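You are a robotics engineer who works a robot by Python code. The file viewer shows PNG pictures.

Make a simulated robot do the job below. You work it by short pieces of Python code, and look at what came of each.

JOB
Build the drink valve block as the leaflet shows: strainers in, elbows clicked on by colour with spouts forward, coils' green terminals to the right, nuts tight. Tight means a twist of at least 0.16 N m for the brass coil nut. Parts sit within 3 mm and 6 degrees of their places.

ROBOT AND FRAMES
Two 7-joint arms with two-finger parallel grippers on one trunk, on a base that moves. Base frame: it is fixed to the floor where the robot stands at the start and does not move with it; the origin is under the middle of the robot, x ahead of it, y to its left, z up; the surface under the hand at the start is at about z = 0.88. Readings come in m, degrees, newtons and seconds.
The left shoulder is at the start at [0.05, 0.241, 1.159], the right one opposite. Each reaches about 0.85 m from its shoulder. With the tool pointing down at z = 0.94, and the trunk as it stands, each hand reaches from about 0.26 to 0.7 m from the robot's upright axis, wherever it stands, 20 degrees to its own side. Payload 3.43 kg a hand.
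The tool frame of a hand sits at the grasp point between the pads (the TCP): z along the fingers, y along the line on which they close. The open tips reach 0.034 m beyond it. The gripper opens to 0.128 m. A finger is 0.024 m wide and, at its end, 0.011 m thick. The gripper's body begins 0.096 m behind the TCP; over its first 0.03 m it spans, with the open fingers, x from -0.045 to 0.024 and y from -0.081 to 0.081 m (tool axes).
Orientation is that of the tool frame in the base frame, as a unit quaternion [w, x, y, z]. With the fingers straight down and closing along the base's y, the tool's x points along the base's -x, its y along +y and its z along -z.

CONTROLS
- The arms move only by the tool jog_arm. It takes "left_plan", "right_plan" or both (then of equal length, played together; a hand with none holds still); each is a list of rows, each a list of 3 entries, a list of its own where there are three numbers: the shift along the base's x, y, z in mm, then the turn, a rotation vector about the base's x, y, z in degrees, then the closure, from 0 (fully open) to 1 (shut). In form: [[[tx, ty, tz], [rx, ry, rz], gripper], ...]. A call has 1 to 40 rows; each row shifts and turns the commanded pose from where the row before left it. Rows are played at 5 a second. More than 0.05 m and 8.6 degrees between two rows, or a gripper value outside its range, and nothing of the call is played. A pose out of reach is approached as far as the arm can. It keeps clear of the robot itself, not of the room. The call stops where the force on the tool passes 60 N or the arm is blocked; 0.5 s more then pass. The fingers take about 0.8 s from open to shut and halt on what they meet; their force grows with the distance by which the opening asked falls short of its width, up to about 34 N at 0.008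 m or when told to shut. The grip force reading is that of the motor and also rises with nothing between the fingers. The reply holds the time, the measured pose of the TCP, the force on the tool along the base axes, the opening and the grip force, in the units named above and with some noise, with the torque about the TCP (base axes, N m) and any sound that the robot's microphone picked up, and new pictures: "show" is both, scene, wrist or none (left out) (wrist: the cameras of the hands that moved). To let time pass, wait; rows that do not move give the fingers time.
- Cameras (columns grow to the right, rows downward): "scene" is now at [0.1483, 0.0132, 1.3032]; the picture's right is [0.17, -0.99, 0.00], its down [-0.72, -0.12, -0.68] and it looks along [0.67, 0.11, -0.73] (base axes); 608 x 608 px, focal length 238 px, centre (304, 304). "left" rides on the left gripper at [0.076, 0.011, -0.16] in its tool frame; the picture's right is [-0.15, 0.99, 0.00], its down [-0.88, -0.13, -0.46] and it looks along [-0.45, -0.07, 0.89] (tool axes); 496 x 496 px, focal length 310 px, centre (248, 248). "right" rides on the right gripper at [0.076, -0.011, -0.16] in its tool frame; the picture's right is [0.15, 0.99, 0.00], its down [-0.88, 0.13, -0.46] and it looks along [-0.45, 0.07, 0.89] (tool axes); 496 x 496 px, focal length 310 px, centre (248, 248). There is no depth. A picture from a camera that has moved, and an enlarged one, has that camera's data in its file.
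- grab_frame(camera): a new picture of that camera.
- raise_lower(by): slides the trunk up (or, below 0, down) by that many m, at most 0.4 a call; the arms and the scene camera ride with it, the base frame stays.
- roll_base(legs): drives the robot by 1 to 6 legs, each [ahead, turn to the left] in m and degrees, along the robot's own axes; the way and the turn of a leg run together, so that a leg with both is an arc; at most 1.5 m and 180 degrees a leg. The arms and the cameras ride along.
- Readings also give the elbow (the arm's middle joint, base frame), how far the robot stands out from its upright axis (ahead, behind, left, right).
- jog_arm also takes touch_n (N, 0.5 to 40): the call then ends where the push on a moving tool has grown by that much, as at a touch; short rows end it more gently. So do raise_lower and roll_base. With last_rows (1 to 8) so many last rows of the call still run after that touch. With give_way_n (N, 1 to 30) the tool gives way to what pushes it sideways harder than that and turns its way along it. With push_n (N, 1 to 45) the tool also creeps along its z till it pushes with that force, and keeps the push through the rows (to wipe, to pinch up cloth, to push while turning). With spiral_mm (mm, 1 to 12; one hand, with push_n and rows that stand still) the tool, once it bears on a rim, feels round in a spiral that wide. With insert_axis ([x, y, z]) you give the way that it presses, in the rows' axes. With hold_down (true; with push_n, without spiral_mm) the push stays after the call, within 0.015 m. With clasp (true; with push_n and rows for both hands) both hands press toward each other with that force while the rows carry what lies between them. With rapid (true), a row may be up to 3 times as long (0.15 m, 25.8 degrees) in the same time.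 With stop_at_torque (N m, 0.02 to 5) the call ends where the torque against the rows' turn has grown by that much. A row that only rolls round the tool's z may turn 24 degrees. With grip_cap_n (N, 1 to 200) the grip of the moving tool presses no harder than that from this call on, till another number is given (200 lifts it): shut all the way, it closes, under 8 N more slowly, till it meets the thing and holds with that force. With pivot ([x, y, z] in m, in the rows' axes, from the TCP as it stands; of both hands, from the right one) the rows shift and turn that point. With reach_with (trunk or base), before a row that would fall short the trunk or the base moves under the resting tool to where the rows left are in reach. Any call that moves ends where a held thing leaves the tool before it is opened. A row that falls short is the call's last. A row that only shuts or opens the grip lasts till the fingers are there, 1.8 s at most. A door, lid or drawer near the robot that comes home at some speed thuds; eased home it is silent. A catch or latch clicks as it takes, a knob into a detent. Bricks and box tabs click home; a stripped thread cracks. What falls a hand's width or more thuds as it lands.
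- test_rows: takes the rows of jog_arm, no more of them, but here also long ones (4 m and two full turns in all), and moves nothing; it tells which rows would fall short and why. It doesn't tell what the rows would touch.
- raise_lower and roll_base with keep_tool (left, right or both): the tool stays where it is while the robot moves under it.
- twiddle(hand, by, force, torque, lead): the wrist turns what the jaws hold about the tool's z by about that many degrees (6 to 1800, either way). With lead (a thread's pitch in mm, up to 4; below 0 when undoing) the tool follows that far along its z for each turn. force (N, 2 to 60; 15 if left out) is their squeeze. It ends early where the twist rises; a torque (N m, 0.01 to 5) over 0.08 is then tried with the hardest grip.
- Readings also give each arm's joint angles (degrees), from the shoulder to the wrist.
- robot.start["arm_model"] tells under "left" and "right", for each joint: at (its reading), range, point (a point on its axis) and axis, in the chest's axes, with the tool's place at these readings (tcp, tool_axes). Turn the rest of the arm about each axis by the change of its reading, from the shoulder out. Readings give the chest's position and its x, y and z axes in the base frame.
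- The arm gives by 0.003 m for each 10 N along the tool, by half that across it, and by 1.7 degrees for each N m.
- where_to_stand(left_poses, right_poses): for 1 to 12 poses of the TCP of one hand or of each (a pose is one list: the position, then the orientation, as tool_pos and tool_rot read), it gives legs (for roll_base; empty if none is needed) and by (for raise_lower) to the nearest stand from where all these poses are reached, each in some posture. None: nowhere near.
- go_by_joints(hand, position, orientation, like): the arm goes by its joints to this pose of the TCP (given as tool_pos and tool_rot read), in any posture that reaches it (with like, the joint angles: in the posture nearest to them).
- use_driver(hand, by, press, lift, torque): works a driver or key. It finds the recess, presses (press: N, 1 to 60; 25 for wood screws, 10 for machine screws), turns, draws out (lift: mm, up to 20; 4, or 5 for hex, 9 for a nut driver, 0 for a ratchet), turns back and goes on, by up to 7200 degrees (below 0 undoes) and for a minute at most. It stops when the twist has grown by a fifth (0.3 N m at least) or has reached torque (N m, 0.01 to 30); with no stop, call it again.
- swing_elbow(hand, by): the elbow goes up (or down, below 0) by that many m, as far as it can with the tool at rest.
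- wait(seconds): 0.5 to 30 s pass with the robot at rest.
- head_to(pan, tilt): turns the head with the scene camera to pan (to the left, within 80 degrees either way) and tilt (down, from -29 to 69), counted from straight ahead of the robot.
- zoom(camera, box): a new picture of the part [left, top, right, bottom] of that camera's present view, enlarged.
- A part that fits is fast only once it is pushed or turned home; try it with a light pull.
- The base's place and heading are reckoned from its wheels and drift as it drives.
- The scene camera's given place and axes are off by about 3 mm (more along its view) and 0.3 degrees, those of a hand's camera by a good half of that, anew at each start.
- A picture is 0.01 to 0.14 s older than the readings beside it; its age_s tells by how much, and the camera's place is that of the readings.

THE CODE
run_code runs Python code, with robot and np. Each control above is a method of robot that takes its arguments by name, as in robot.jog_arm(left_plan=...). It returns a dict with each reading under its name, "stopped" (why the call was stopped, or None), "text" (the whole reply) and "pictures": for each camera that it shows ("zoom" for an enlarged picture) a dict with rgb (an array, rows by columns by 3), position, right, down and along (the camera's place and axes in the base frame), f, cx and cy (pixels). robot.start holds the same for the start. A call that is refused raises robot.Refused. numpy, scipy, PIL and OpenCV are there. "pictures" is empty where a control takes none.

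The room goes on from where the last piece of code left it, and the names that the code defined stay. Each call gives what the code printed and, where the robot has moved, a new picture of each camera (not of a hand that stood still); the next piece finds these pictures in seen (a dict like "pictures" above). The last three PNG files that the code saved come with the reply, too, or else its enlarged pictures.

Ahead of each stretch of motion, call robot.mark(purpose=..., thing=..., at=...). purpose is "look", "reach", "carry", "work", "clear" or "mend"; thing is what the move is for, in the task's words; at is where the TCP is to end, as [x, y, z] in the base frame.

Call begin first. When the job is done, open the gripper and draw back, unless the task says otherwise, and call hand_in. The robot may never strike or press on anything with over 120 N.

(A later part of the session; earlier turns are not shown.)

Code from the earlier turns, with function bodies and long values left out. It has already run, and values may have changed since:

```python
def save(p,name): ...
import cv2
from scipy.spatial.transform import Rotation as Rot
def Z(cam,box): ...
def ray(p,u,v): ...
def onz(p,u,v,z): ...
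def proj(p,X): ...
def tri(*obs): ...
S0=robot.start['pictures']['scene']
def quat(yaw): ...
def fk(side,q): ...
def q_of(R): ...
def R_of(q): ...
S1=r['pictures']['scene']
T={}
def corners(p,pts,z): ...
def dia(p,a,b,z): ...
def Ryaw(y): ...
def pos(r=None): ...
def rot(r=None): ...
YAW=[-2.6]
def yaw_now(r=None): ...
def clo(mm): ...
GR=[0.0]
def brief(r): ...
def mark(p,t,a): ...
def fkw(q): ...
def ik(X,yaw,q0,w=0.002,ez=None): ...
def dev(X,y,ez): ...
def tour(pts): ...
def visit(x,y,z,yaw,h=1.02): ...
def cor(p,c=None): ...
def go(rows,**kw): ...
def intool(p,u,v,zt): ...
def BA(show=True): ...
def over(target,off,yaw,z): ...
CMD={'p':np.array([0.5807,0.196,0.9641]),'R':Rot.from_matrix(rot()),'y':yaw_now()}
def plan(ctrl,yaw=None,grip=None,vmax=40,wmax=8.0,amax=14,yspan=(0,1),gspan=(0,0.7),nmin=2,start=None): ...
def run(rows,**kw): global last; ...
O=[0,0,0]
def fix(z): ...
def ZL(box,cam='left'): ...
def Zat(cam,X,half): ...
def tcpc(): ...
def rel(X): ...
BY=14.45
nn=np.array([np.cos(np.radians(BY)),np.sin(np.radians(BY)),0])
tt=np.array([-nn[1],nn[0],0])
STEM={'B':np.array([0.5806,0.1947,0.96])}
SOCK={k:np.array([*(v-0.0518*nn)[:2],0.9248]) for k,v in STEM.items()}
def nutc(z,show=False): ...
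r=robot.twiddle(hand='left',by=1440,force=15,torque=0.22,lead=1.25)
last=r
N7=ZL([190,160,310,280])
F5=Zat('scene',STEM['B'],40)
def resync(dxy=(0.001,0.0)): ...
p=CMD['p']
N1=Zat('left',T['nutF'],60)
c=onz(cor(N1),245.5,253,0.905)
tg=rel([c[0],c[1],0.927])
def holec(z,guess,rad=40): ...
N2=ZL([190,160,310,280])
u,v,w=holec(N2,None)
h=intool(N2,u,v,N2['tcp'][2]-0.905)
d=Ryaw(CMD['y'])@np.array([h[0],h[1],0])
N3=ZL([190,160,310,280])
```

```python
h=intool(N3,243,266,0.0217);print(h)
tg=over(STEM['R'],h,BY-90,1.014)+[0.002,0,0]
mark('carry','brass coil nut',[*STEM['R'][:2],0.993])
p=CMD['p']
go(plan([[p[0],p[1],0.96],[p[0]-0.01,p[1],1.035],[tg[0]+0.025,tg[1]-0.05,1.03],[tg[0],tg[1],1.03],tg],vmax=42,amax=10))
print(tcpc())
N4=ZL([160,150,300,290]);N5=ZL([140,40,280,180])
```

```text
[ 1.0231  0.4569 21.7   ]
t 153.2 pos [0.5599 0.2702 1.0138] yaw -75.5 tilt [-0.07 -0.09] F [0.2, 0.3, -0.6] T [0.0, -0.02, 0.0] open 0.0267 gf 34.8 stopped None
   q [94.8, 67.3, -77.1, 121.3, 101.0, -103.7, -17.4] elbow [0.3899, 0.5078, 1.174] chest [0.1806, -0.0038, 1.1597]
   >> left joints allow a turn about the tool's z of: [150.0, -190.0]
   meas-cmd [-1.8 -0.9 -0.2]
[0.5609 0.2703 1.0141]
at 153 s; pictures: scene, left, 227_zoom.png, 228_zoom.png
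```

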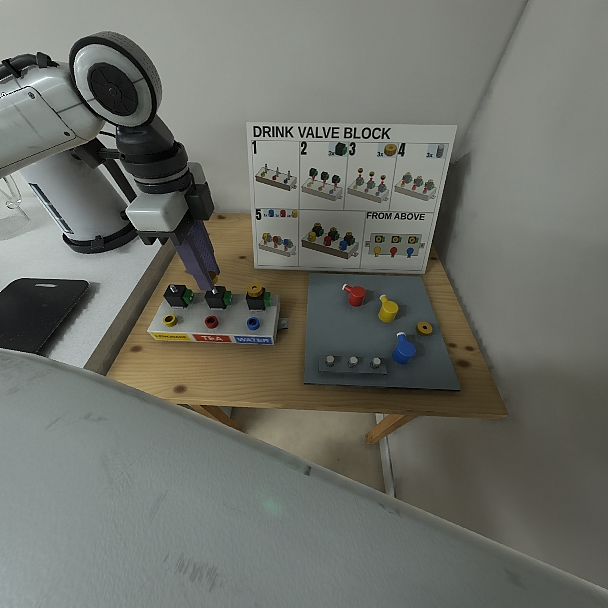

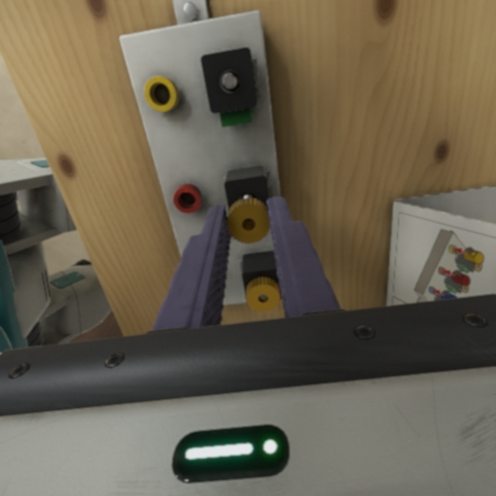

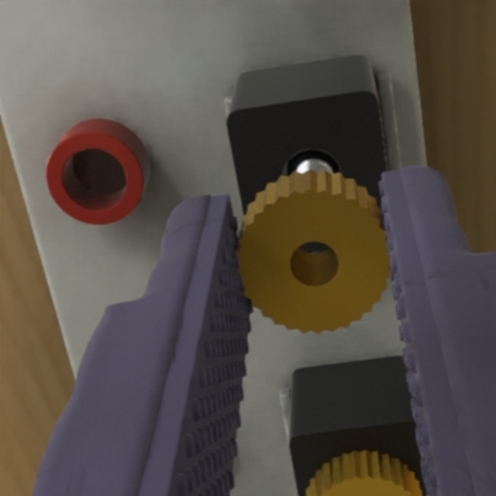

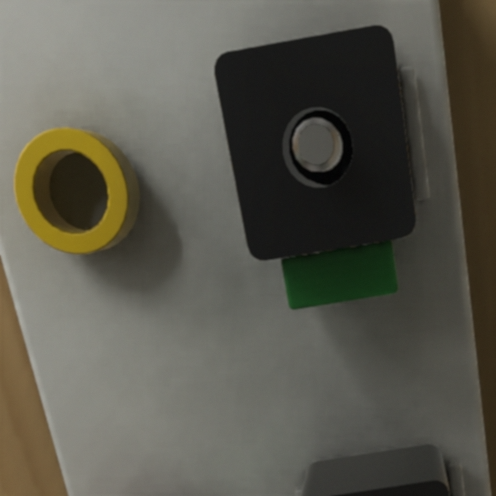

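```python
s1=onz(cor(N4),94.5,179,0.9257)+0.0518*nn;s2=onz(cor(N5),315,143,0.9607)-0.08*tt;s3=onz(cor(N4),312.5,174.5,0.9472);print(s1,s2,s3)
h=intool(N4,314.5,264,0.0217);cb=N4['tcp']+N4['R']@np.array([h[0],h[1],36])/1000
d=((s1+s2+s3)/3+[0.0004,-0.0003,0]-cb)*1000;print(h,d)
rows=[[[d[0],d[1],-4],O,1.0],[[0,0,-5],O,1.0]]+[[[0,0,-2.5],O,1.0]]*8
r=go(rows,touch_n=5)
print(tcpc())
N6=ZL([190,160,310,280])
```

```text
[0.5607 0.2721 0.9257] [0.5603 0.2726 0.9607] [0.5605 0.2729 0.9472]
[ 0.923   0.4193 21.7   ] [ -0.1121   0.985  -33.5696]
t 155.6 pos [0.5596 0.2719 0.9928] yaw -75.5 tilt [-0.07 -0.09] F [1.0, 0.1, 1.3] T [0.01, 0.01, 0.05] open 0.0267 gf 34.1 stopped stopped in row 10 (left hand): the force on the tool changed by as much as was asked; the commanded pose now lies on the row's line, as far along as the tool got
   q [91.8, 68.4, -78.1, 122.5, 98.1, -100.9, -17.9] elbow [0.387, 0.5093, 1.1691] chest [0.1804, -0.0038, 1.1597]
   >> left joints allow a turn about the tool's z of: [150.0, -190.0]
   >> stopped in row 10 (left hand): the force on the tool changed by as much as was asked; the commanded pose now lies on the row's line, as far along as the tool got
   meas-cmd [-1.9 -0.1  0. ]
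[0.5607 0.2709 0.9927]
at 156 s; pictures: scene, left, 233_zoom.png
```

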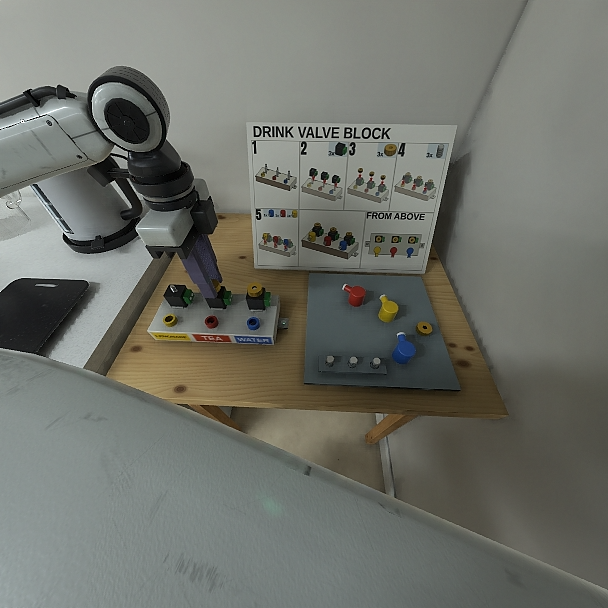

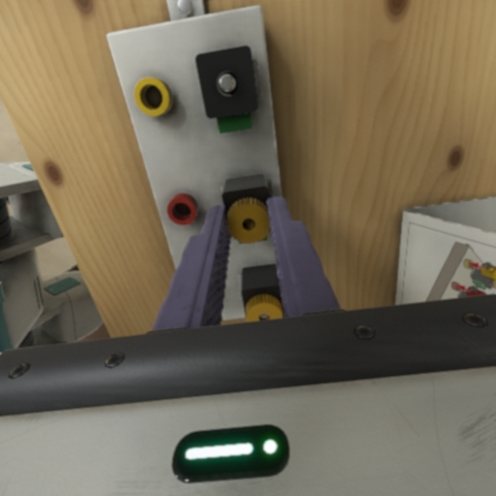

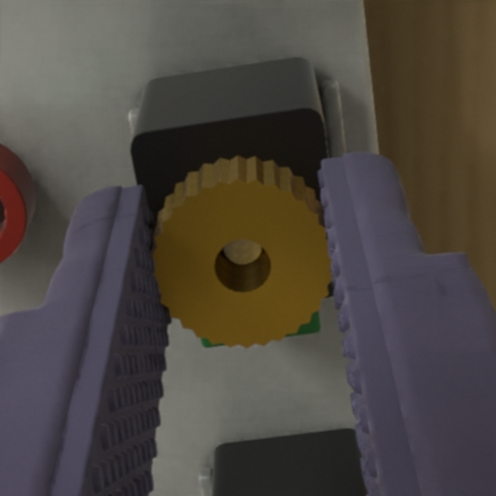

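```python
print('kettle handle',tri((S0,149,208),(S1,141,205)),tri((S0,115,160),(S1,98,147)))
mark('work','brass coil nut',[*STEM['R'][:2],0.988])
r=robot.twiddle(hand='left',by=1800,force=15,torque=0.22,lead=1.25);last=r;brief(r)
print(tcpc())
N7=ZL([190,160,310,280]);F5=Zat('scene',STEM['R'],40)
```

```text
kettle handle (array([0.7215, 0.5529, 0.9922]), [0.68, 0.68]) (array([0.7274, 0.5885, 1.1096]), [0.43, 0.43])
t 221.1 pos [0.5603 0.2721 0.9872] yaw -90.1 tilt [ 0.16 -0.  ] F [0.0, 0.3, 0.1] T [0.0, -0.01, 0.03] open 0.0416 gf 0.1 stopped the twist at the wrist rose to the torque asked for
   q [59.7, 60.5, -40.7, 123.0, 89.3, -116.2, -31.6] elbow [0.4005, 0.4884, 1.0904] chest [0.1806, -0.0041, 1.1594]
   >> left_mean force: [-0.24, -0.13, -0.32]
   >> right_mean force: [-0.06, 0.17, 0.09]
   >> fingers rolled: 1508.0
   >> strokes: 11
   >> stopped: the twist at the wrist rose to the torque asked for
[0.56   0.2721 0.9848]
at 221 s; pictures: scene, left, 237_zoom.png, 239_zoom.png
```

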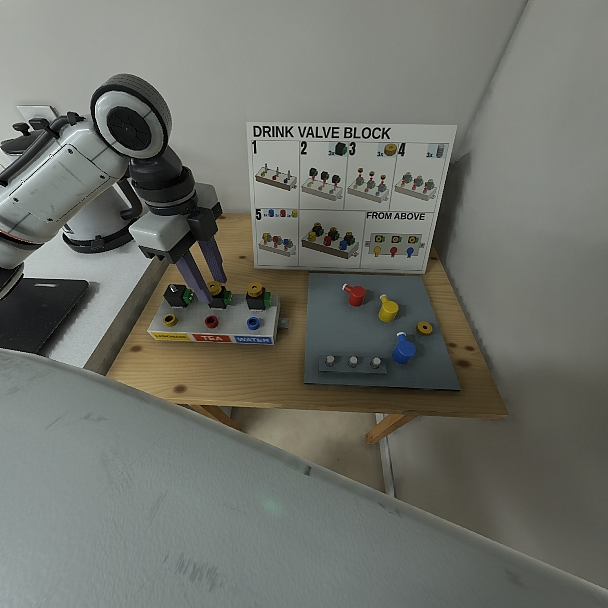

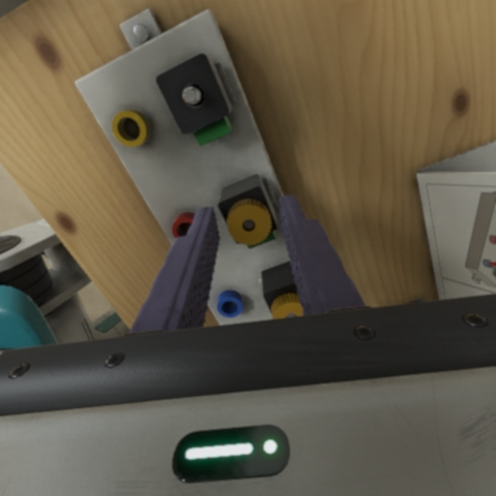

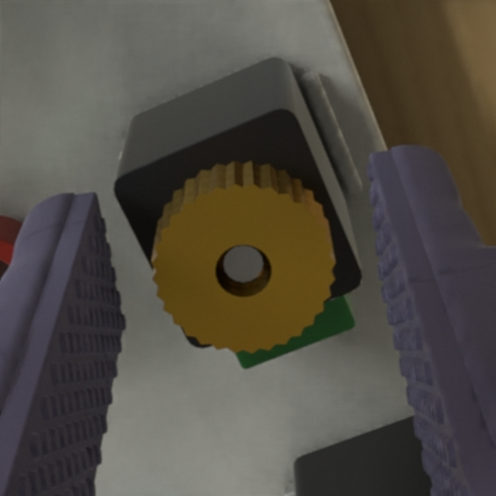

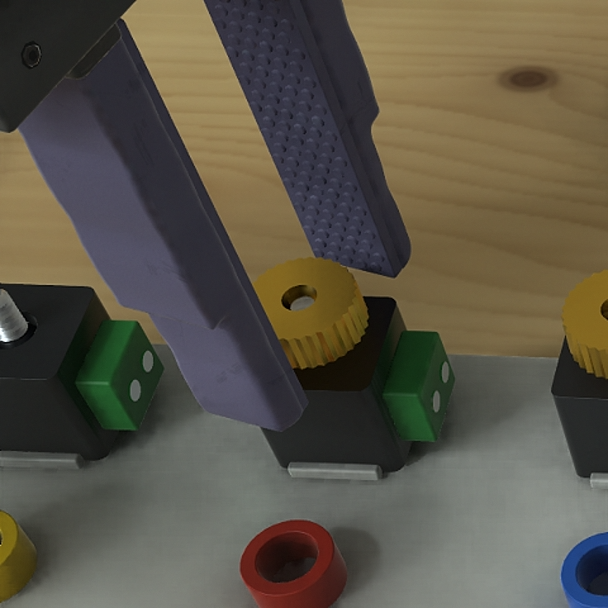

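```python
print('nut top',tri((cor(N7),243.5,270.5),(cor(F5),300,297)))
resync();CMD['p'][2]=0.987
tg=np.array([0.6314,-0.1344,0.957])+[0.001,0,0];p=CMD['p']
mark('reach','brass coil nut',[0.6314,-0.1344,0.927])
go(plan([[p[0],p[1],1.01],[p[0],p[1],1.035],[tg[0],tg[1],1.02],[tg[0],tg[1],0.98],tg],yaw=BY-90,yspan=(0.12,0.9),grip=clo(45),vmax=44,amax=11))
print(tcpc())
N1=Zat('left',T['nutR'],60);E3=Zat('left',T['elB'],70)
```

```text
nut top (array([0.5606, 0.2727, 0.9638]), [0.09, 0.09])
t 224.7 pos [ 0.6332 -0.1341  0.955 ] yaw -75.7 tilt [0.23 0.11] F [-0.4, 0.3, -0.5] T [0.0, -0.02, -0.04] open 0.0448 gf 0.1 stopped None
   q [93.1, -9.3, -87.8, 63.9, 91.6, -92.9, 0.2] elbow [0.5389, 0.1516, 1.1743] chest [0.1806, -0.004, 1.1591]
   >> left joints allow a turn about the tool's z of: [170.0, -170.0]
   meas-cmd [ 0.8  0.3 -2. ]
[ 0.6332 -0.134   0.9555]
at 225 s; pictures: scene, left, 246_zoom.png, 248_zoom.png
```

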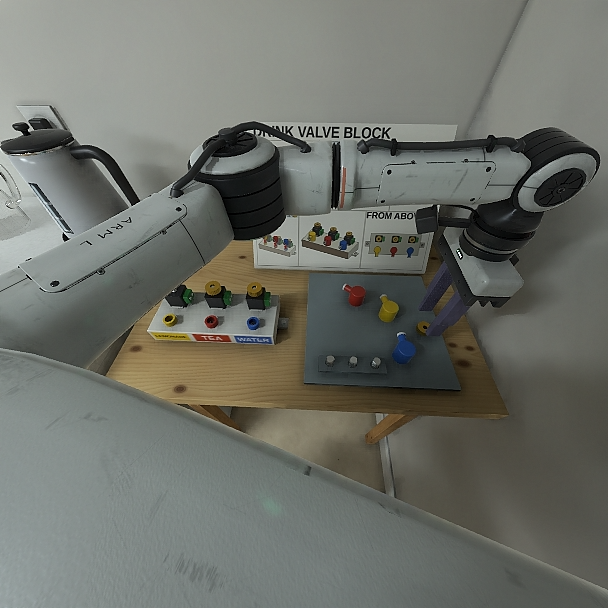

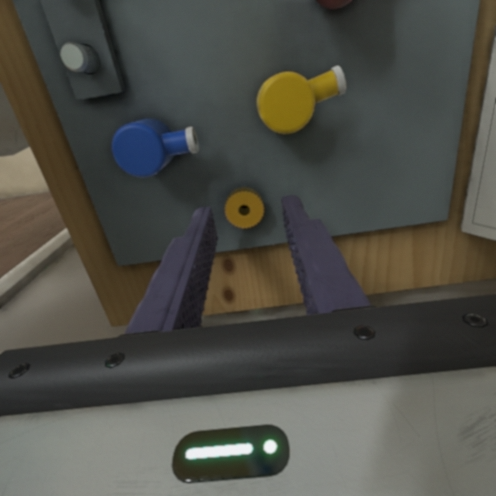

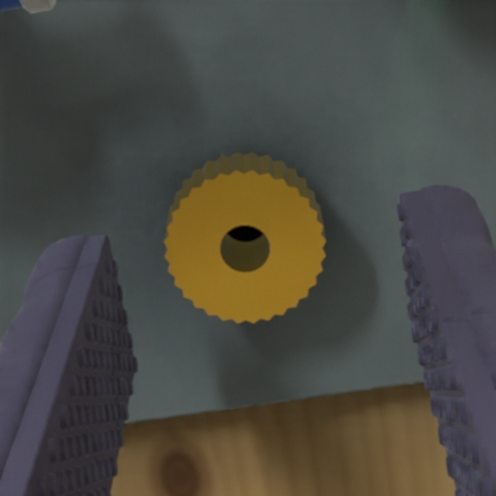

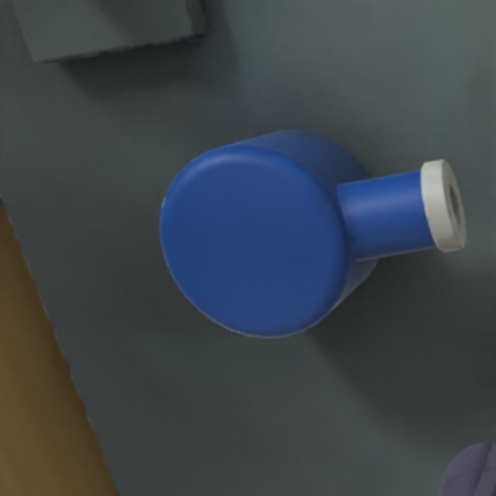

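```python
E4=ZL([240,40,360,160])
c=onz(cor(N1),245,248.5,0.905);print(c,np.degrees(N1['R'][:2,2]))
tg=rel([c[0],c[1],0.9268])
go(plan([tg+[0,0,0.016],tg],vmax=12,amax=6))
print(tcpc())
N2=ZL([190,160,310,280]);u,v,w=holec(N2,None);print(u,v,w)
h=intool(N2,u,v+1,N2['tcp'][2]-0.905)-[0,0.4,0];print(h)
assert np.hypot(*h[:2])<3
d=Ryaw(CMD['y'])@np.array([h[0],h[1],0])
run([[[d[0]*0.6,d[1]*0.6,float(np.clip((0.927-N2['tcp'][2])*700,-1.5,1.5))],O,clo(38)],[O,O,1.0]])
print(tcpc())
N3=ZL([190,160,310,280])
```

```text
[ 0.6307 -0.1342  0.905 ] [0.3128 0.032 ]
t 226.1 pos [ 0.6295 -0.1351  0.9303] yaw -75.6 tilt [0.48 0.06] F [0.2, -0.1, -0.3] T [0.04, -0.01, 0.03] open 0.0448 gf 0.0 stopped None
   q [90.9, -9.2, -90.3, 65.1, 90.6, -90.1, 1.2] elbow [0.5412, 0.1523, 1.1657] chest [0.1804, -0.0034, 1.1597]
   >> left joints allow a turn about the tool's z of: [170.0, -170.0]
   meas-cmd [-0.3 -0.5  2. ]
[ 0.6303 -0.1352  0.9306]
249.0 261.752 184
[-0.1693  0.8391 25.5533]
t 227.2 pos [ 0.6301 -0.1344  0.9272] yaw -75.6 tilt [0.48 0.06] F [-0.3, 1.3, 2.4] T [0.02, 0.04, 0.0] open 0.0268 gf 34.0 stopped None
   q [90.6, -9.1, -90.4, 65.1, 90.4, -89.9, 1.1] elbow [0.5409, 0.1554, 1.1639] chest [0.1803, -0.0033, 1.1596]
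   >> left joints allow a turn about the tool's z of: [170.0, -170.0]
   meas-cmd [-0.3  0.2  0.4]
[ 0.6305 -0.1358  0.9265]
at 227 s; pictures: scene, left, 250_zoom.png, 255_zoom.png, 258_zoom.png
```

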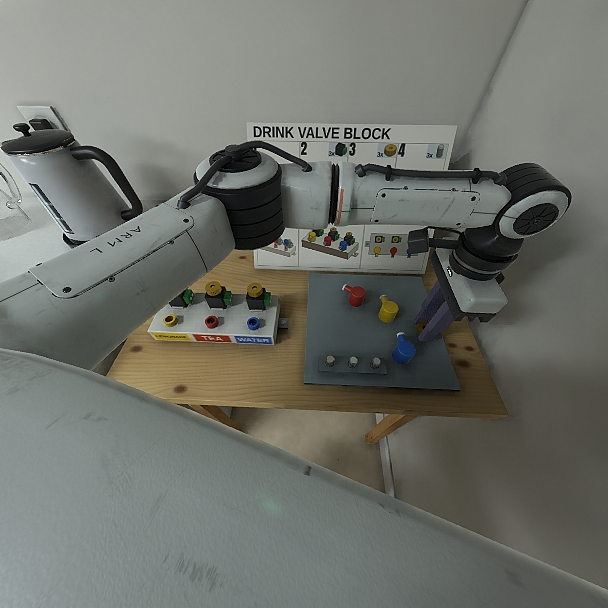

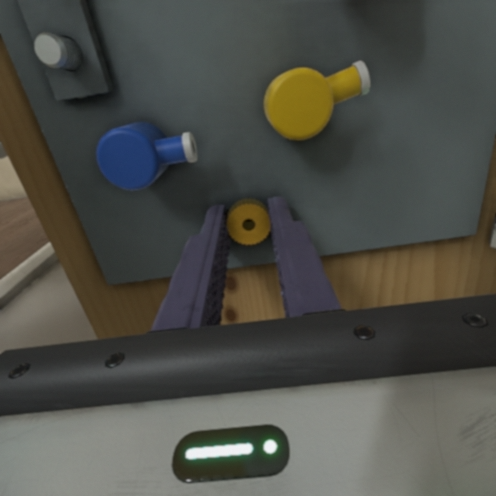

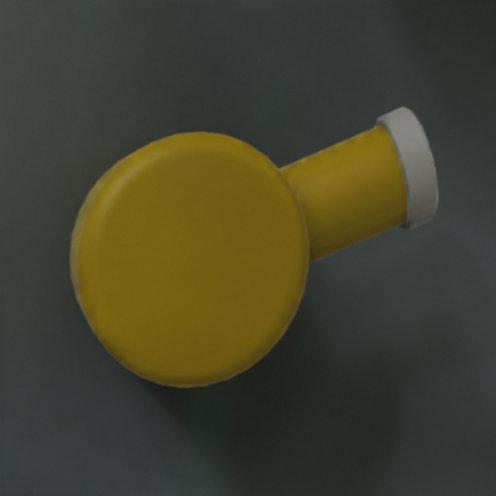

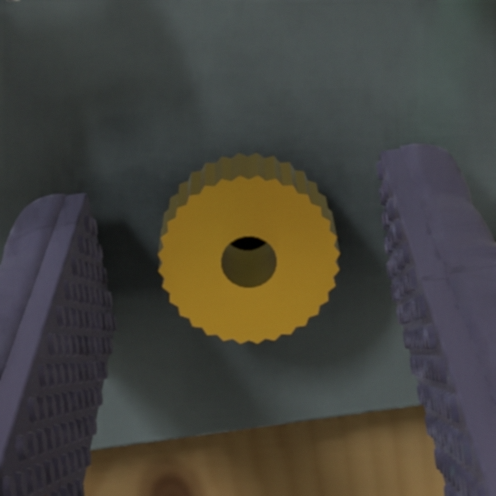

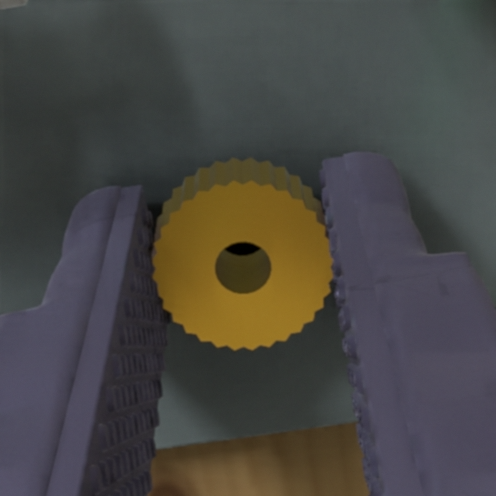

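```python
h=intool(N3,243.5,267.5,0.022);print(h)
CMD['R']=Rot.from_rotvec([0,-0.25,0],degrees=True)*CMD['R']
tg=over(STEM['Y'],h,BY-90,1.014)+[0.0015,0,0]
mark('carry','brass coil nut',[*STEM['Y'][:2],0.993])
p=CMD['p']
go(plan([[p[0],p[1],0.96],[p[0],p[1],1.035],[tg[0]+0.012,tg[1]-0.06,1.032],[tg[0],tg[1],1.032],tg],vmax=44,amax=10))
print(tcpc())
N4=ZL([160,150,300,290]);N5=ZL([210,230,310,330])
```

```text
[ 0.6423  0.4798 22.    ]
t 231.1 pos [0.5402 0.3462 1.0137] yaw -75.9 tilt [0.23 0.11] F [0.6, -0.2, -0.3] T [0.0, -0.02, -0.06] open 0.0268 gf 33.9 stopped None
   q [92.0, 81.5, -73.8, 122.0, 99.8, -105.1, -31.5] elbow [0.319, 0.5351, 1.1662] chest [0.1802, -0.0044, 1.1594]
   >> left joints allow a turn about the tool's z of: [140.0, -200.0]
   meas-cmd [-0.9 -2.7 -0.3]
[0.5414 0.3476 1.0129]
at 231 s; pictures: scene, left, 263_zoom.png, 264_zoom.png
```

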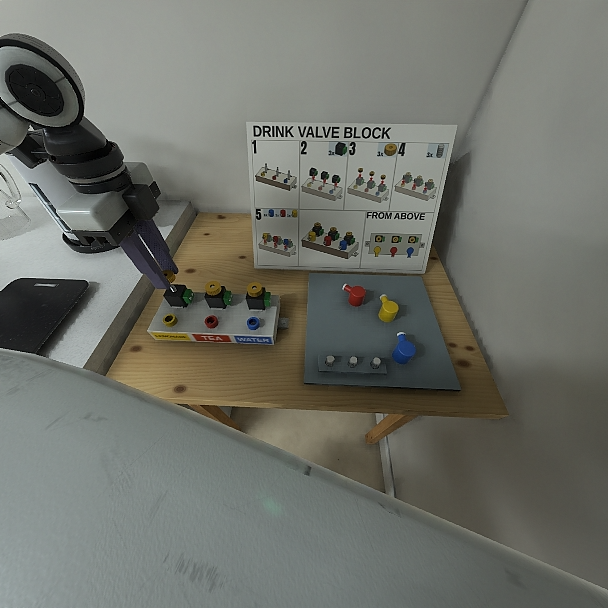

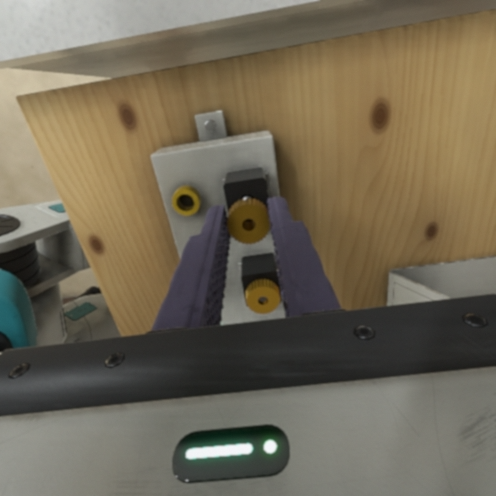

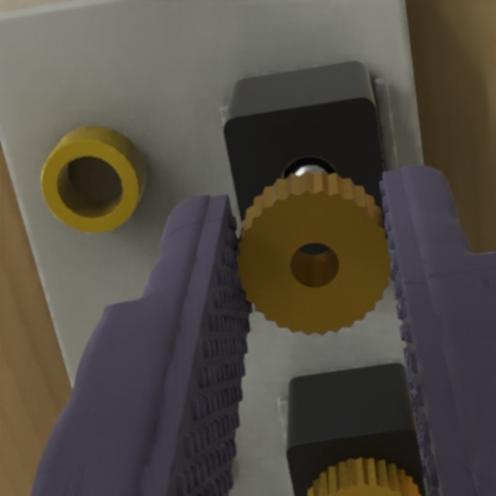

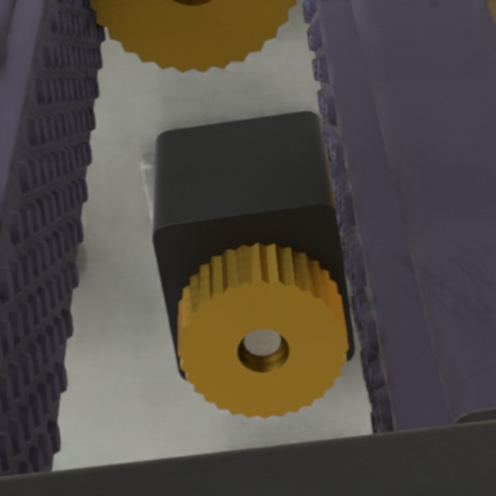

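```python
s1=onz(cor(N4),90,187,0.9257)+0.0518*nn;s2=onz(cor(N5),263.5,351,0.9642)+0.08*tt;s3=onz(cor(N4),309.5,181.5,0.9472);print(s1,s2,s3)
h=intool(N4,314.5,265,0.022);cb=N4['tcp']+N4['R']@np.array([h[0],h[1],36])/1000
d=((s1+s2+s3)/3+[0.0004,-0.0003,0]-cb)*1000;print(h,d)
rows=[[[d[0],d[1],-4],O,1.0],[[0,0,-5],O,1.0]]+[[[0,0,-2.5],O,1.0]]*8
r=go(rows,touch_n=5)
print(tcpc())
N6=ZL([190,160,310,280])
```

```text
[0.5408 0.3485 0.9257] [0.5418 0.3486 0.9642] [0.5409 0.3492 0.9472]
[ 0.6084  0.375  22.    ] [ -0.2125   0.122  -31.2079]
t 233.4 pos [0.5404 0.3486 0.9929] yaw -75.7 tilt [-0.04  0.32] F [-0.8, 3.6, 0.7] T [0.04, 0.04, -0.01] open 0.0268 gf 34.1 stopped stopped in row 9 (left hand): the force on the tool changed by as much as was asked; the commanded pose now lies on the row's line, as far along as the tool got
   q [89.3, 82.3, -75.1, 122.9, 97.5, -102.2, -31.7] elbow [0.3151, 0.534, 1.1662] chest [0.1799, -0.0042, 1.1594]
   >> left joints allow a turn about the tool's z of: [140.0, -200.0]
   >> stopped in row 9 (left hand): the force on the tool changed by as much as was asked; the commanded pose now lies on the row's line, as far along as the tool got
   meas-cmd [-0.5 -0.4  0. ]
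[0.5401 0.348  0.9912]
at 233 s; pictures: scene, left, 269_zoom.png
```

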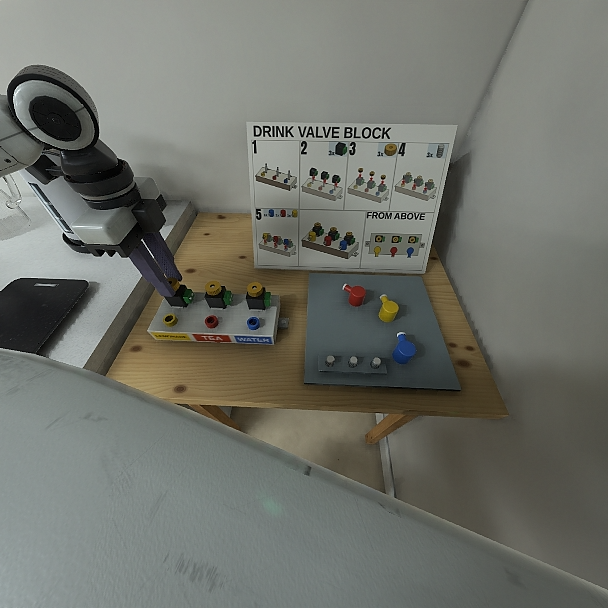

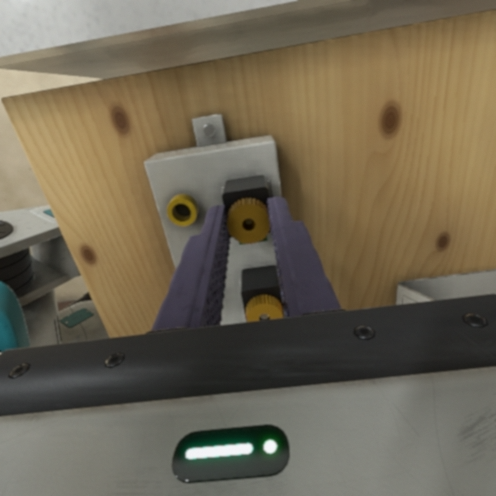

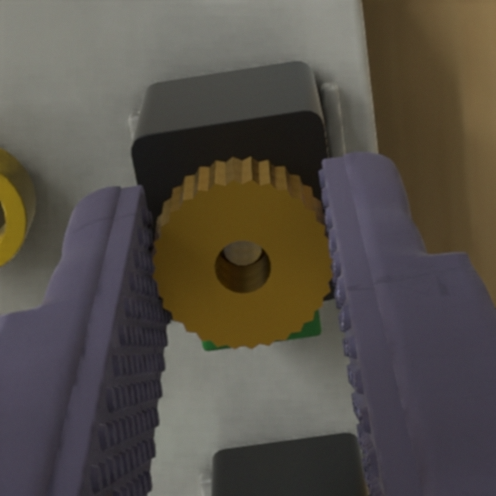

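```python
mark('work','brass coil nut',[*STEM['Y'][:2],0.988])
r=robot.twiddle(hand='left',by=1800,force=15,torque=0.22,lead=1.25);last=r;brief(r)
print(tcpc())
N7=ZL([190,160,310,280]);F5=Zat('scene',STEM['Y'],40);F8=Zat('scene',T['str2'],40)
```

```text
t 295.1 pos [0.5406 0.349  0.9881] yaw -195.6 tilt [ 0.39 -0.52] F [0.1, 0.5, -0.2] T [-0.02, -0.01, 0.0] open 0.0423 gf 0.0 stopped None
   q [43.0, 76.0, -24.4, 123.1, 92.0, -111.2, -151.7] elbow [0.3278, 0.5279, 1.1128] chest [0.1801, -0.0044, 1.1594]
   >> left_mean force: [0.12, -0.84, 0.21]
   >> right_mean force: [0.12, -0.42, 0.52]
   >> fingers rolled: 1560.0
   >> strokes: 10
[0.5401 0.3497 0.9861]
at 295 s; pictures: scene, left, 273_zoom.png, 275_zoom.png, 277_zoom.png
```

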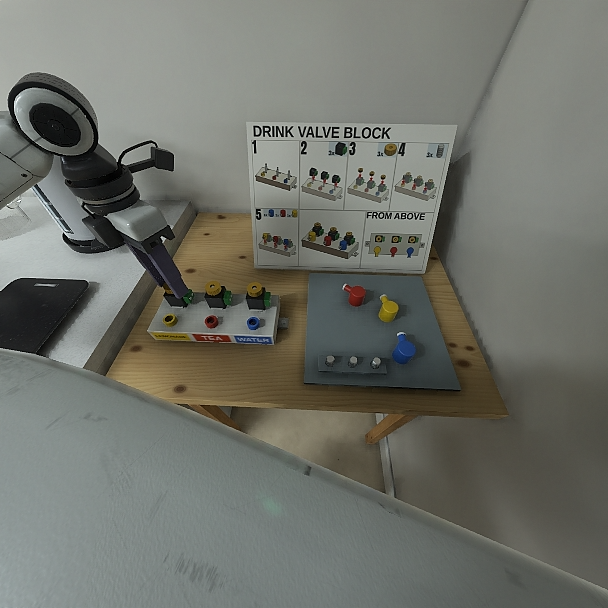

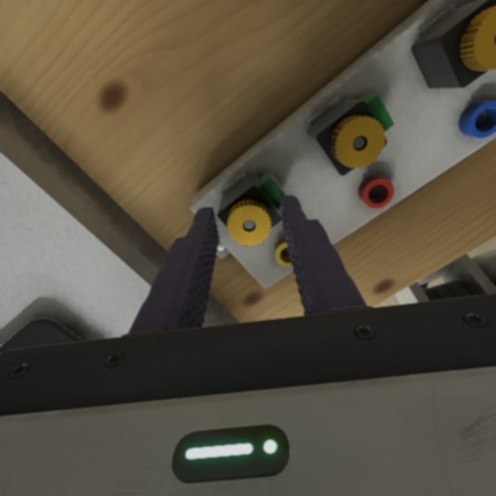

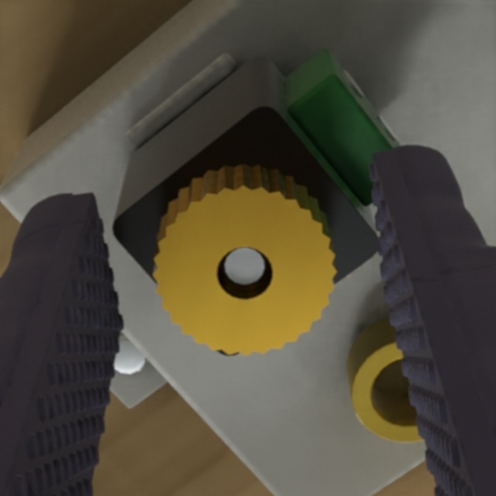

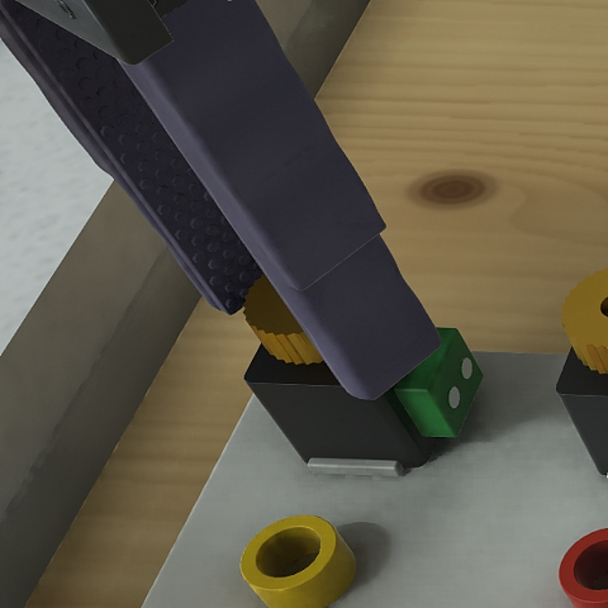

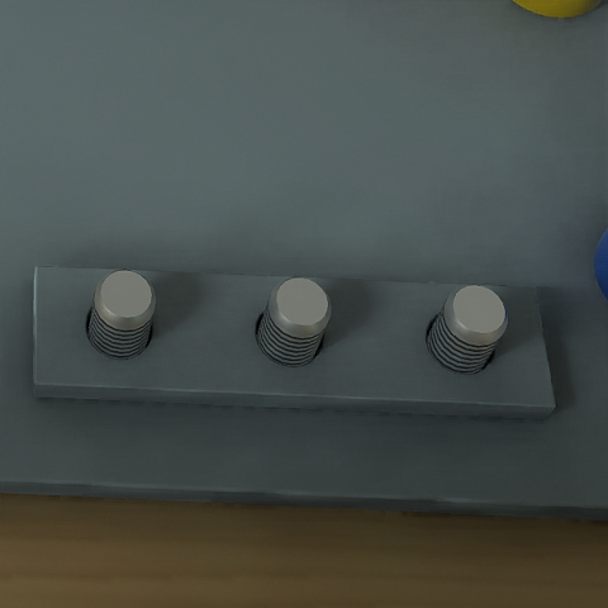

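```python
r=robot.twiddle(hand='left',by=480,force=15,torque=0.22,lead=1.25);last=r;YAW[0]=r['left_joint angles'][6]-44;brief(r)
print(tcpc())
N7=ZL([190,160,310,280]);F5=Zat('scene',STEM['Y'],40)
```

```text
t 322.4 pos [0.54   0.349  0.9873] yaw 49.6 tilt [ 0.71 -0.18] F [-0.1, -0.4, 0.4] T [0.01, 0.0, -0.02] open 0.0429 gf 0.0 stopped the twist at the wrist rose to the torque asked for
   q [43.4, 76.7, -25.1, 123.7, 91.9, -110.5, 94.0] elbow [0.3251, 0.5314, 1.1155] chest [0.1801, -0.0044, 1.1594]
   >> left_mean force: [-0.15, -0.38, -0.17]
   >> right_mean force: [0.26, 0.31, -0.36]
   >> fingers rolled: 234.0
   >> strokes: 5
   >> stopped: the twist at the wrist rose to the torque asked for
[0.5389 0.3507 0.9869]
at 322 s; pictures: scene, left, 281_zoom.png, 283_zoom.png
```

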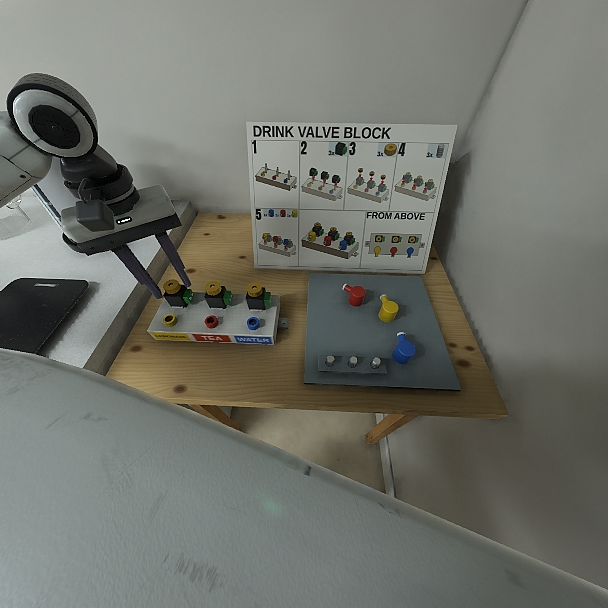

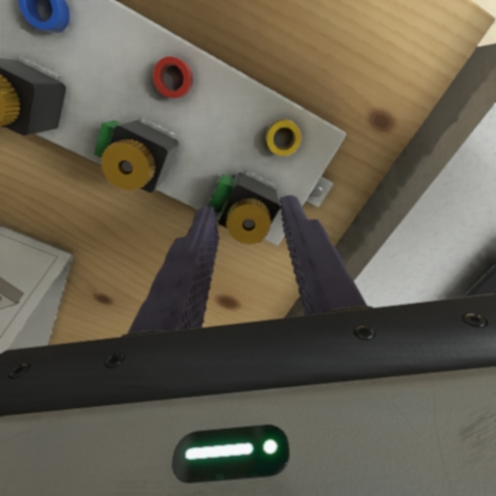

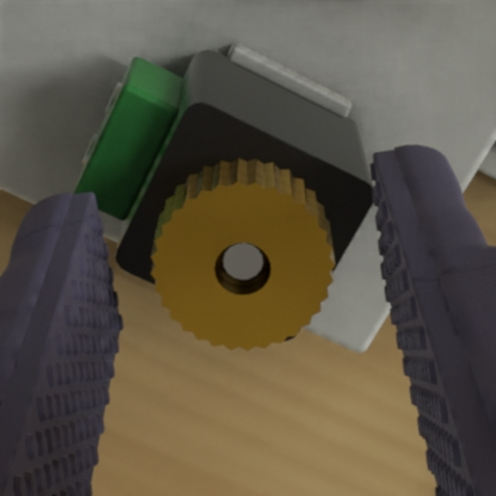

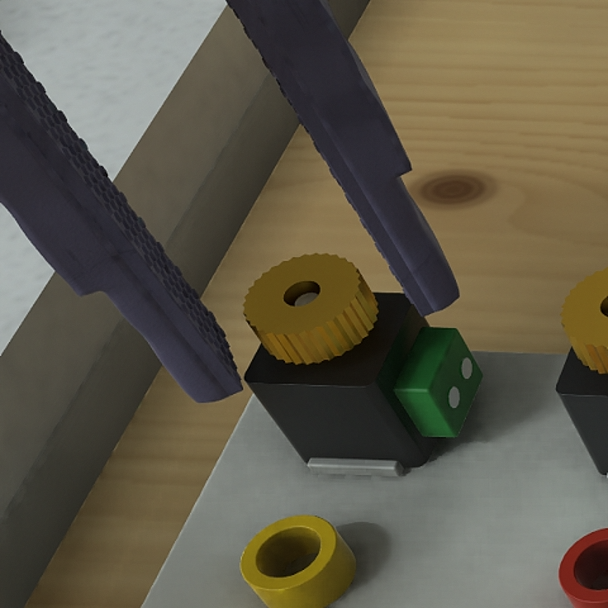

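```python
print('nut top',tri((cor(N7),243,268),(cor(F5),301.5,293.5)))
resync();CMD['p'][2]=0.987
CMD['R']=Rot.from_rotvec([0,-0.3,0],degrees=True)*CMD['R']
tg=np.array([*T['str1'][:2],0.966])+[0.001,0,0];p=CMD['p']
mark('reach','strainer',[*T['str1'][:2],0.938])
go(plan([[p[0],p[1],1.01],[p[0],p[1],1.035],[tg[0],tg[1],1.025],[tg[0],tg[1],0.99],tg],yaw=BY,yspan=(0.12,0.9),grip=clo(27),gspan=(0.3,0.8),vmax=42,amax=11))
print(tcpc())
K1=ZL([190,160,310,280]);K2=Zat('scene',T['str1'],40)
```

```text
nut top (array([0.5394, 0.3506, 0.9638]), [0.57, 0.57])
t 325.6 pos [0.5074 0.0246 0.9682] yaw 14.7 tilt [ 0.41 -0.52] F [-0.4, -0.5, 0.5] T [0.01, 0.0, -0.01] open 0.0278 gf 0.1 stopped None
   q [93.1, 22.9, -84.3, 119.8, 95.4, -94.2, 114.6] elbow [0.5362, 0.3221, 1.177] chest [0.1802, -0.0043, 1.1592]
   >> left joints allow a turn about the tool's z of: [280.0, -60.0]
   meas-cmd [-1.  -1.1  2.2]
[0.5077 0.0248 0.9665]
at 326 s; pictures: scene, left, 289_zoom.png, 291_zoom.png
```

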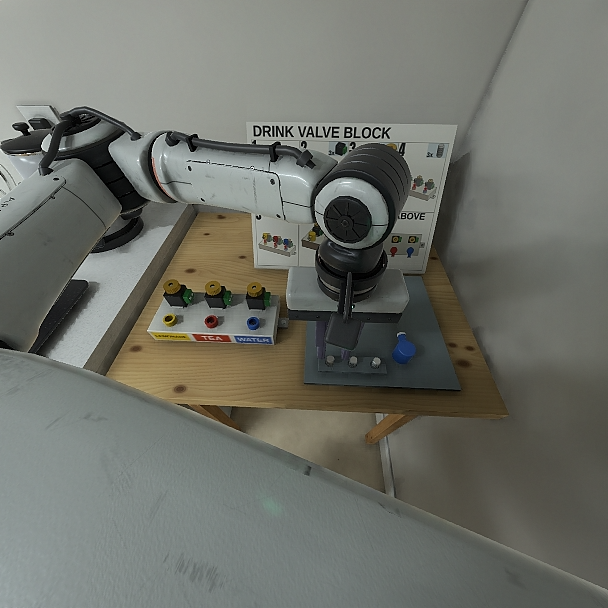

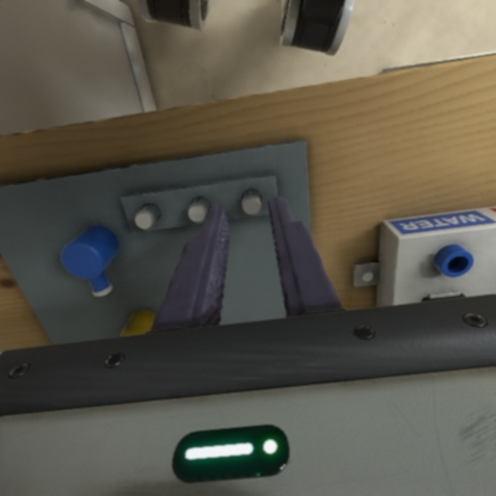

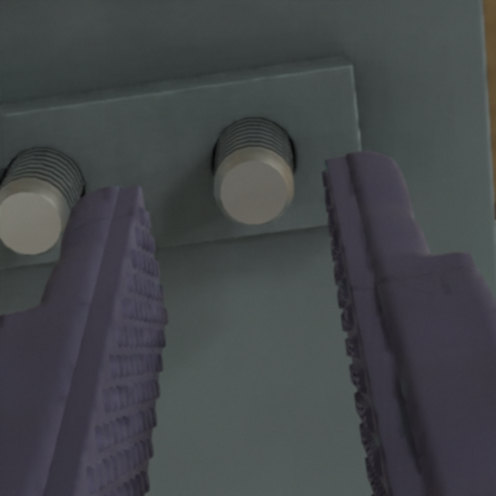

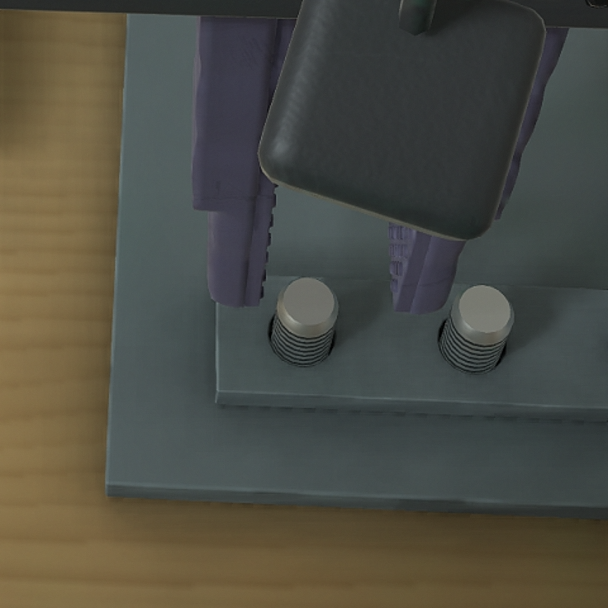

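```python
ZS=0.9138
c=onz(cor(K1),254,193,ZS);print(c,np.degrees(K1['R'][:2,2]))
CMD['R']=Rot.from_matrix(K1['R'])
tg=rel([c[0],c[1],0.9378])
go(plan([tg+[0,0,0.016],tg],vmax=12,amax=6))
print(tcpc())
K2=ZL([200,170,300,270]);K3=Zat('scene',T['str1'],40)
```

```text
[0.5061 0.0263 0.9138] [ 0.4966 -0.5352]
t 326.8 pos [0.5061 0.0266 0.9372] yaw 14.2 tilt [-0.1  -0.13] F [0.1, 0.4, 0.5] T [-0.04, -0.02, 0.0] open 0.0278 gf 0.1 stopped None
   q [90.0, 23.4, -87.2, 120.5, 91.6, -92.3, 114.1] elbow [0.5384, 0.3243, 1.1616] chest [0.1801, -0.0044, 1.1592]
   >> left joints allow a turn about the tool's z of: [280.0, -60.0]
   meas-cmd [-0.7 -0.7 -0.1]
[0.5061 0.0276 0.9369]
at 327 s; pictures: scene, left, 297_zoom.png, 299_zoom.png
```

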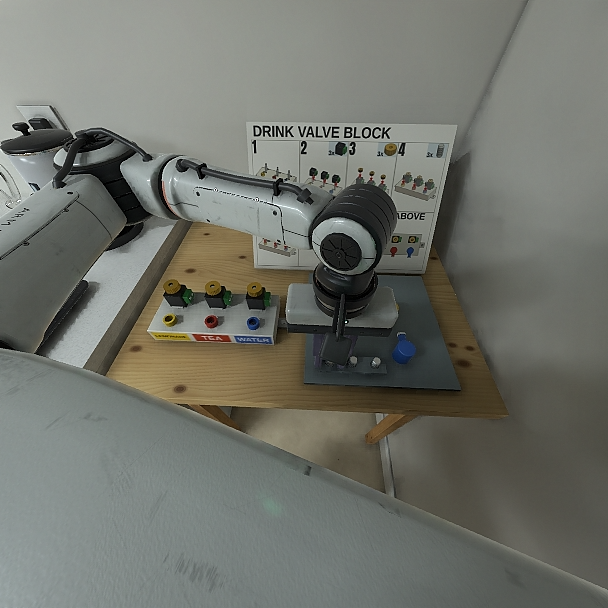

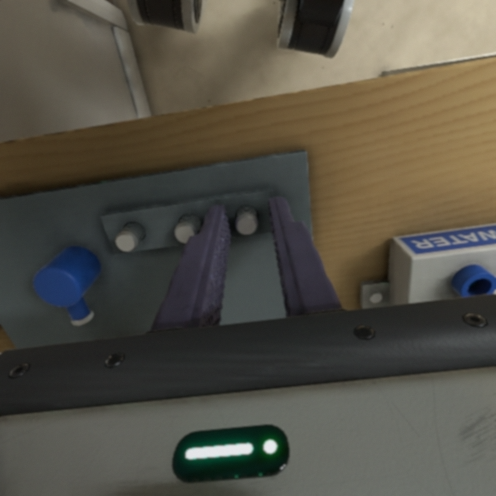

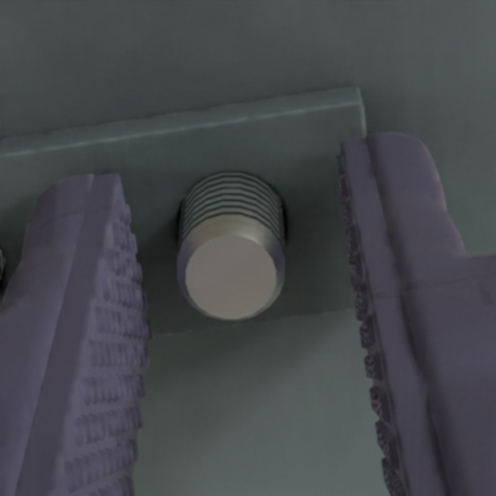

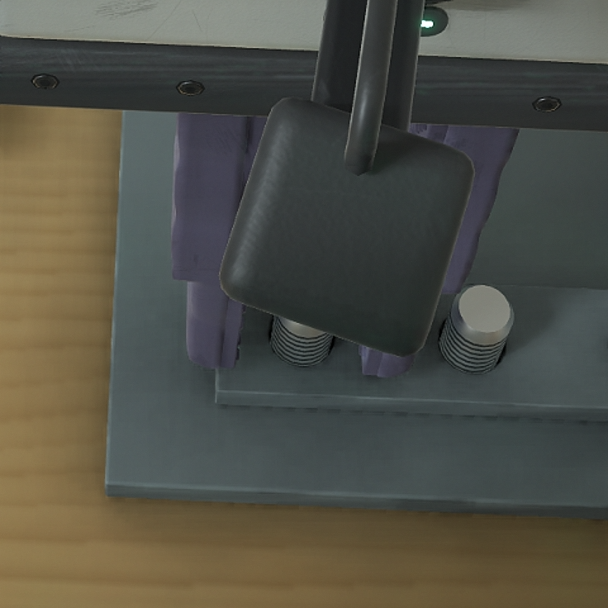

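```python
h=intool(K2,231,277,K2['tcp'][2]-ZS)-[0,0.4,0];print(h)
d=Ryaw(CMD['y'])@np.array([h[0],h[1],0])
run([[[d[0]*0.7,d[1]*0.7,0.5],O,clo(23)],[O,O,1.0]],grip_cap_n=15)
print(tcpc())
K3=ZL([200,170,300,270])
```

```text
[-0.3499 -1.57   23.0839]
t 328.1 pos [0.5071 0.0266 0.9379] yaw 14.2 tilt [-0.1  -0.13] F [0.7, 0.4, 0.2] T [0.0, -0.06, -0.04] open 0.013 gf 15.1 stopped None
   q [90.0, 23.2, -87.1, 120.2, 91.6, -92.3, 113.9] elbow [0.5385, 0.3244, 1.1596] chest [0.1801, -0.0044, 1.1592]
   >> left joints allow a turn about the tool's z of: [280.0, -60.0]
   meas-cmd [-0.2  0.3  0.1]
[0.5079 0.0258 0.9379]
at 328 s; pictures: scene, left, 303_zoom.png
```

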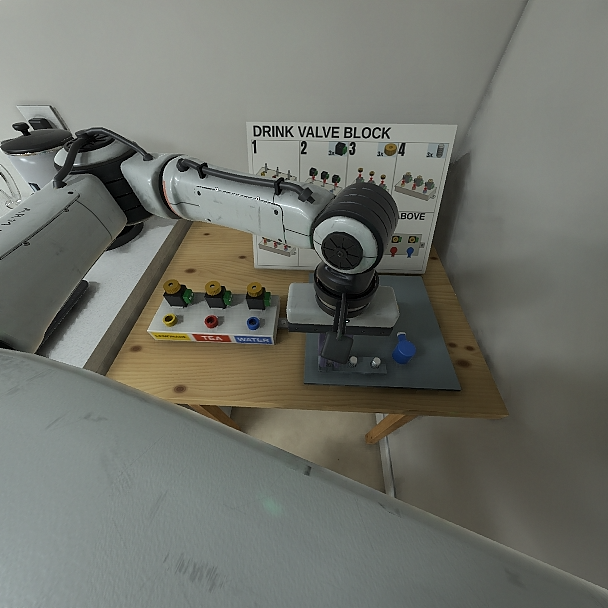

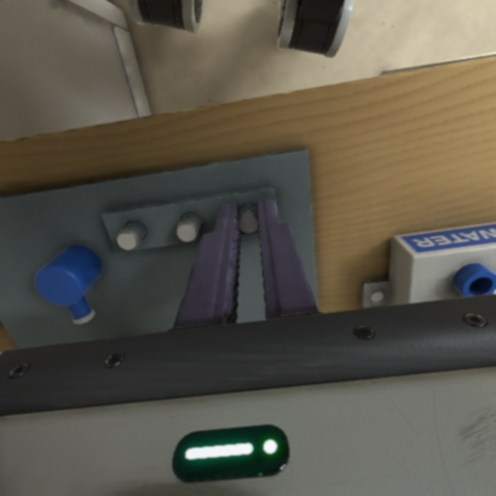

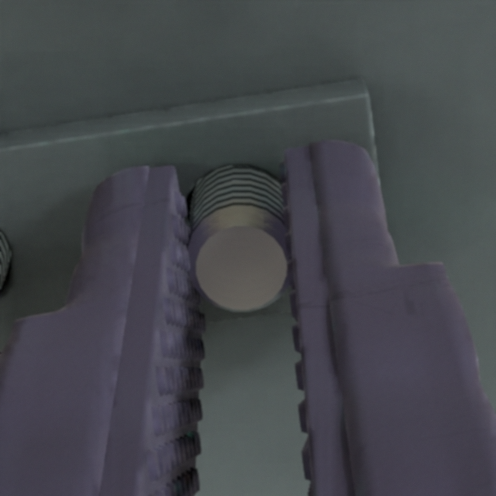

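```python
h=intool(K3,241.5,268.5,0.0241);print(h)
tg=over(SOCK['B'],h,BY,0.990)+[0.0005,0,0]
mark('carry','strainer',[*SOCK['B'][:2],0.964])
p=CMD['p']
go(plan([[p[0],p[1],0.955],[p[0],p[1],1.012],[tg[0],tg[1],1.008],tg],vmax=30,amax=8))
print(tcpc())
K4=ZL([200,170,300,270]);K5=Zat('scene',SOCK['B']+[0,0,0.015],40)
```

```text
[ 0.195   0.2714 24.1   ]
t 331.0 pos [0.5317 0.1792 0.9913] yaw 14.3 tilt [-0.26  0.2 ] F [-0.1, 0.1, 0.2] T [-0.02, 0.01, 0.02] open 0.013 gf 14.7 stopped None
   q [92.6, 53.7, -78.3, 128.0, 100.0, -100.0, 92.2] elbow [0.4541, 0.4663, 1.1733] chest [0.1801, -0.0044, 1.1595]
   >> left joints allow a turn about the tool's z of: [260.0, -80.0]
   meas-cmd [ 0.5 -2.4  1.3]
[0.5309 0.1812 0.9917]
at 331 s; pictures: scene, left, 308_zoom.png, 310_zoom.png
```

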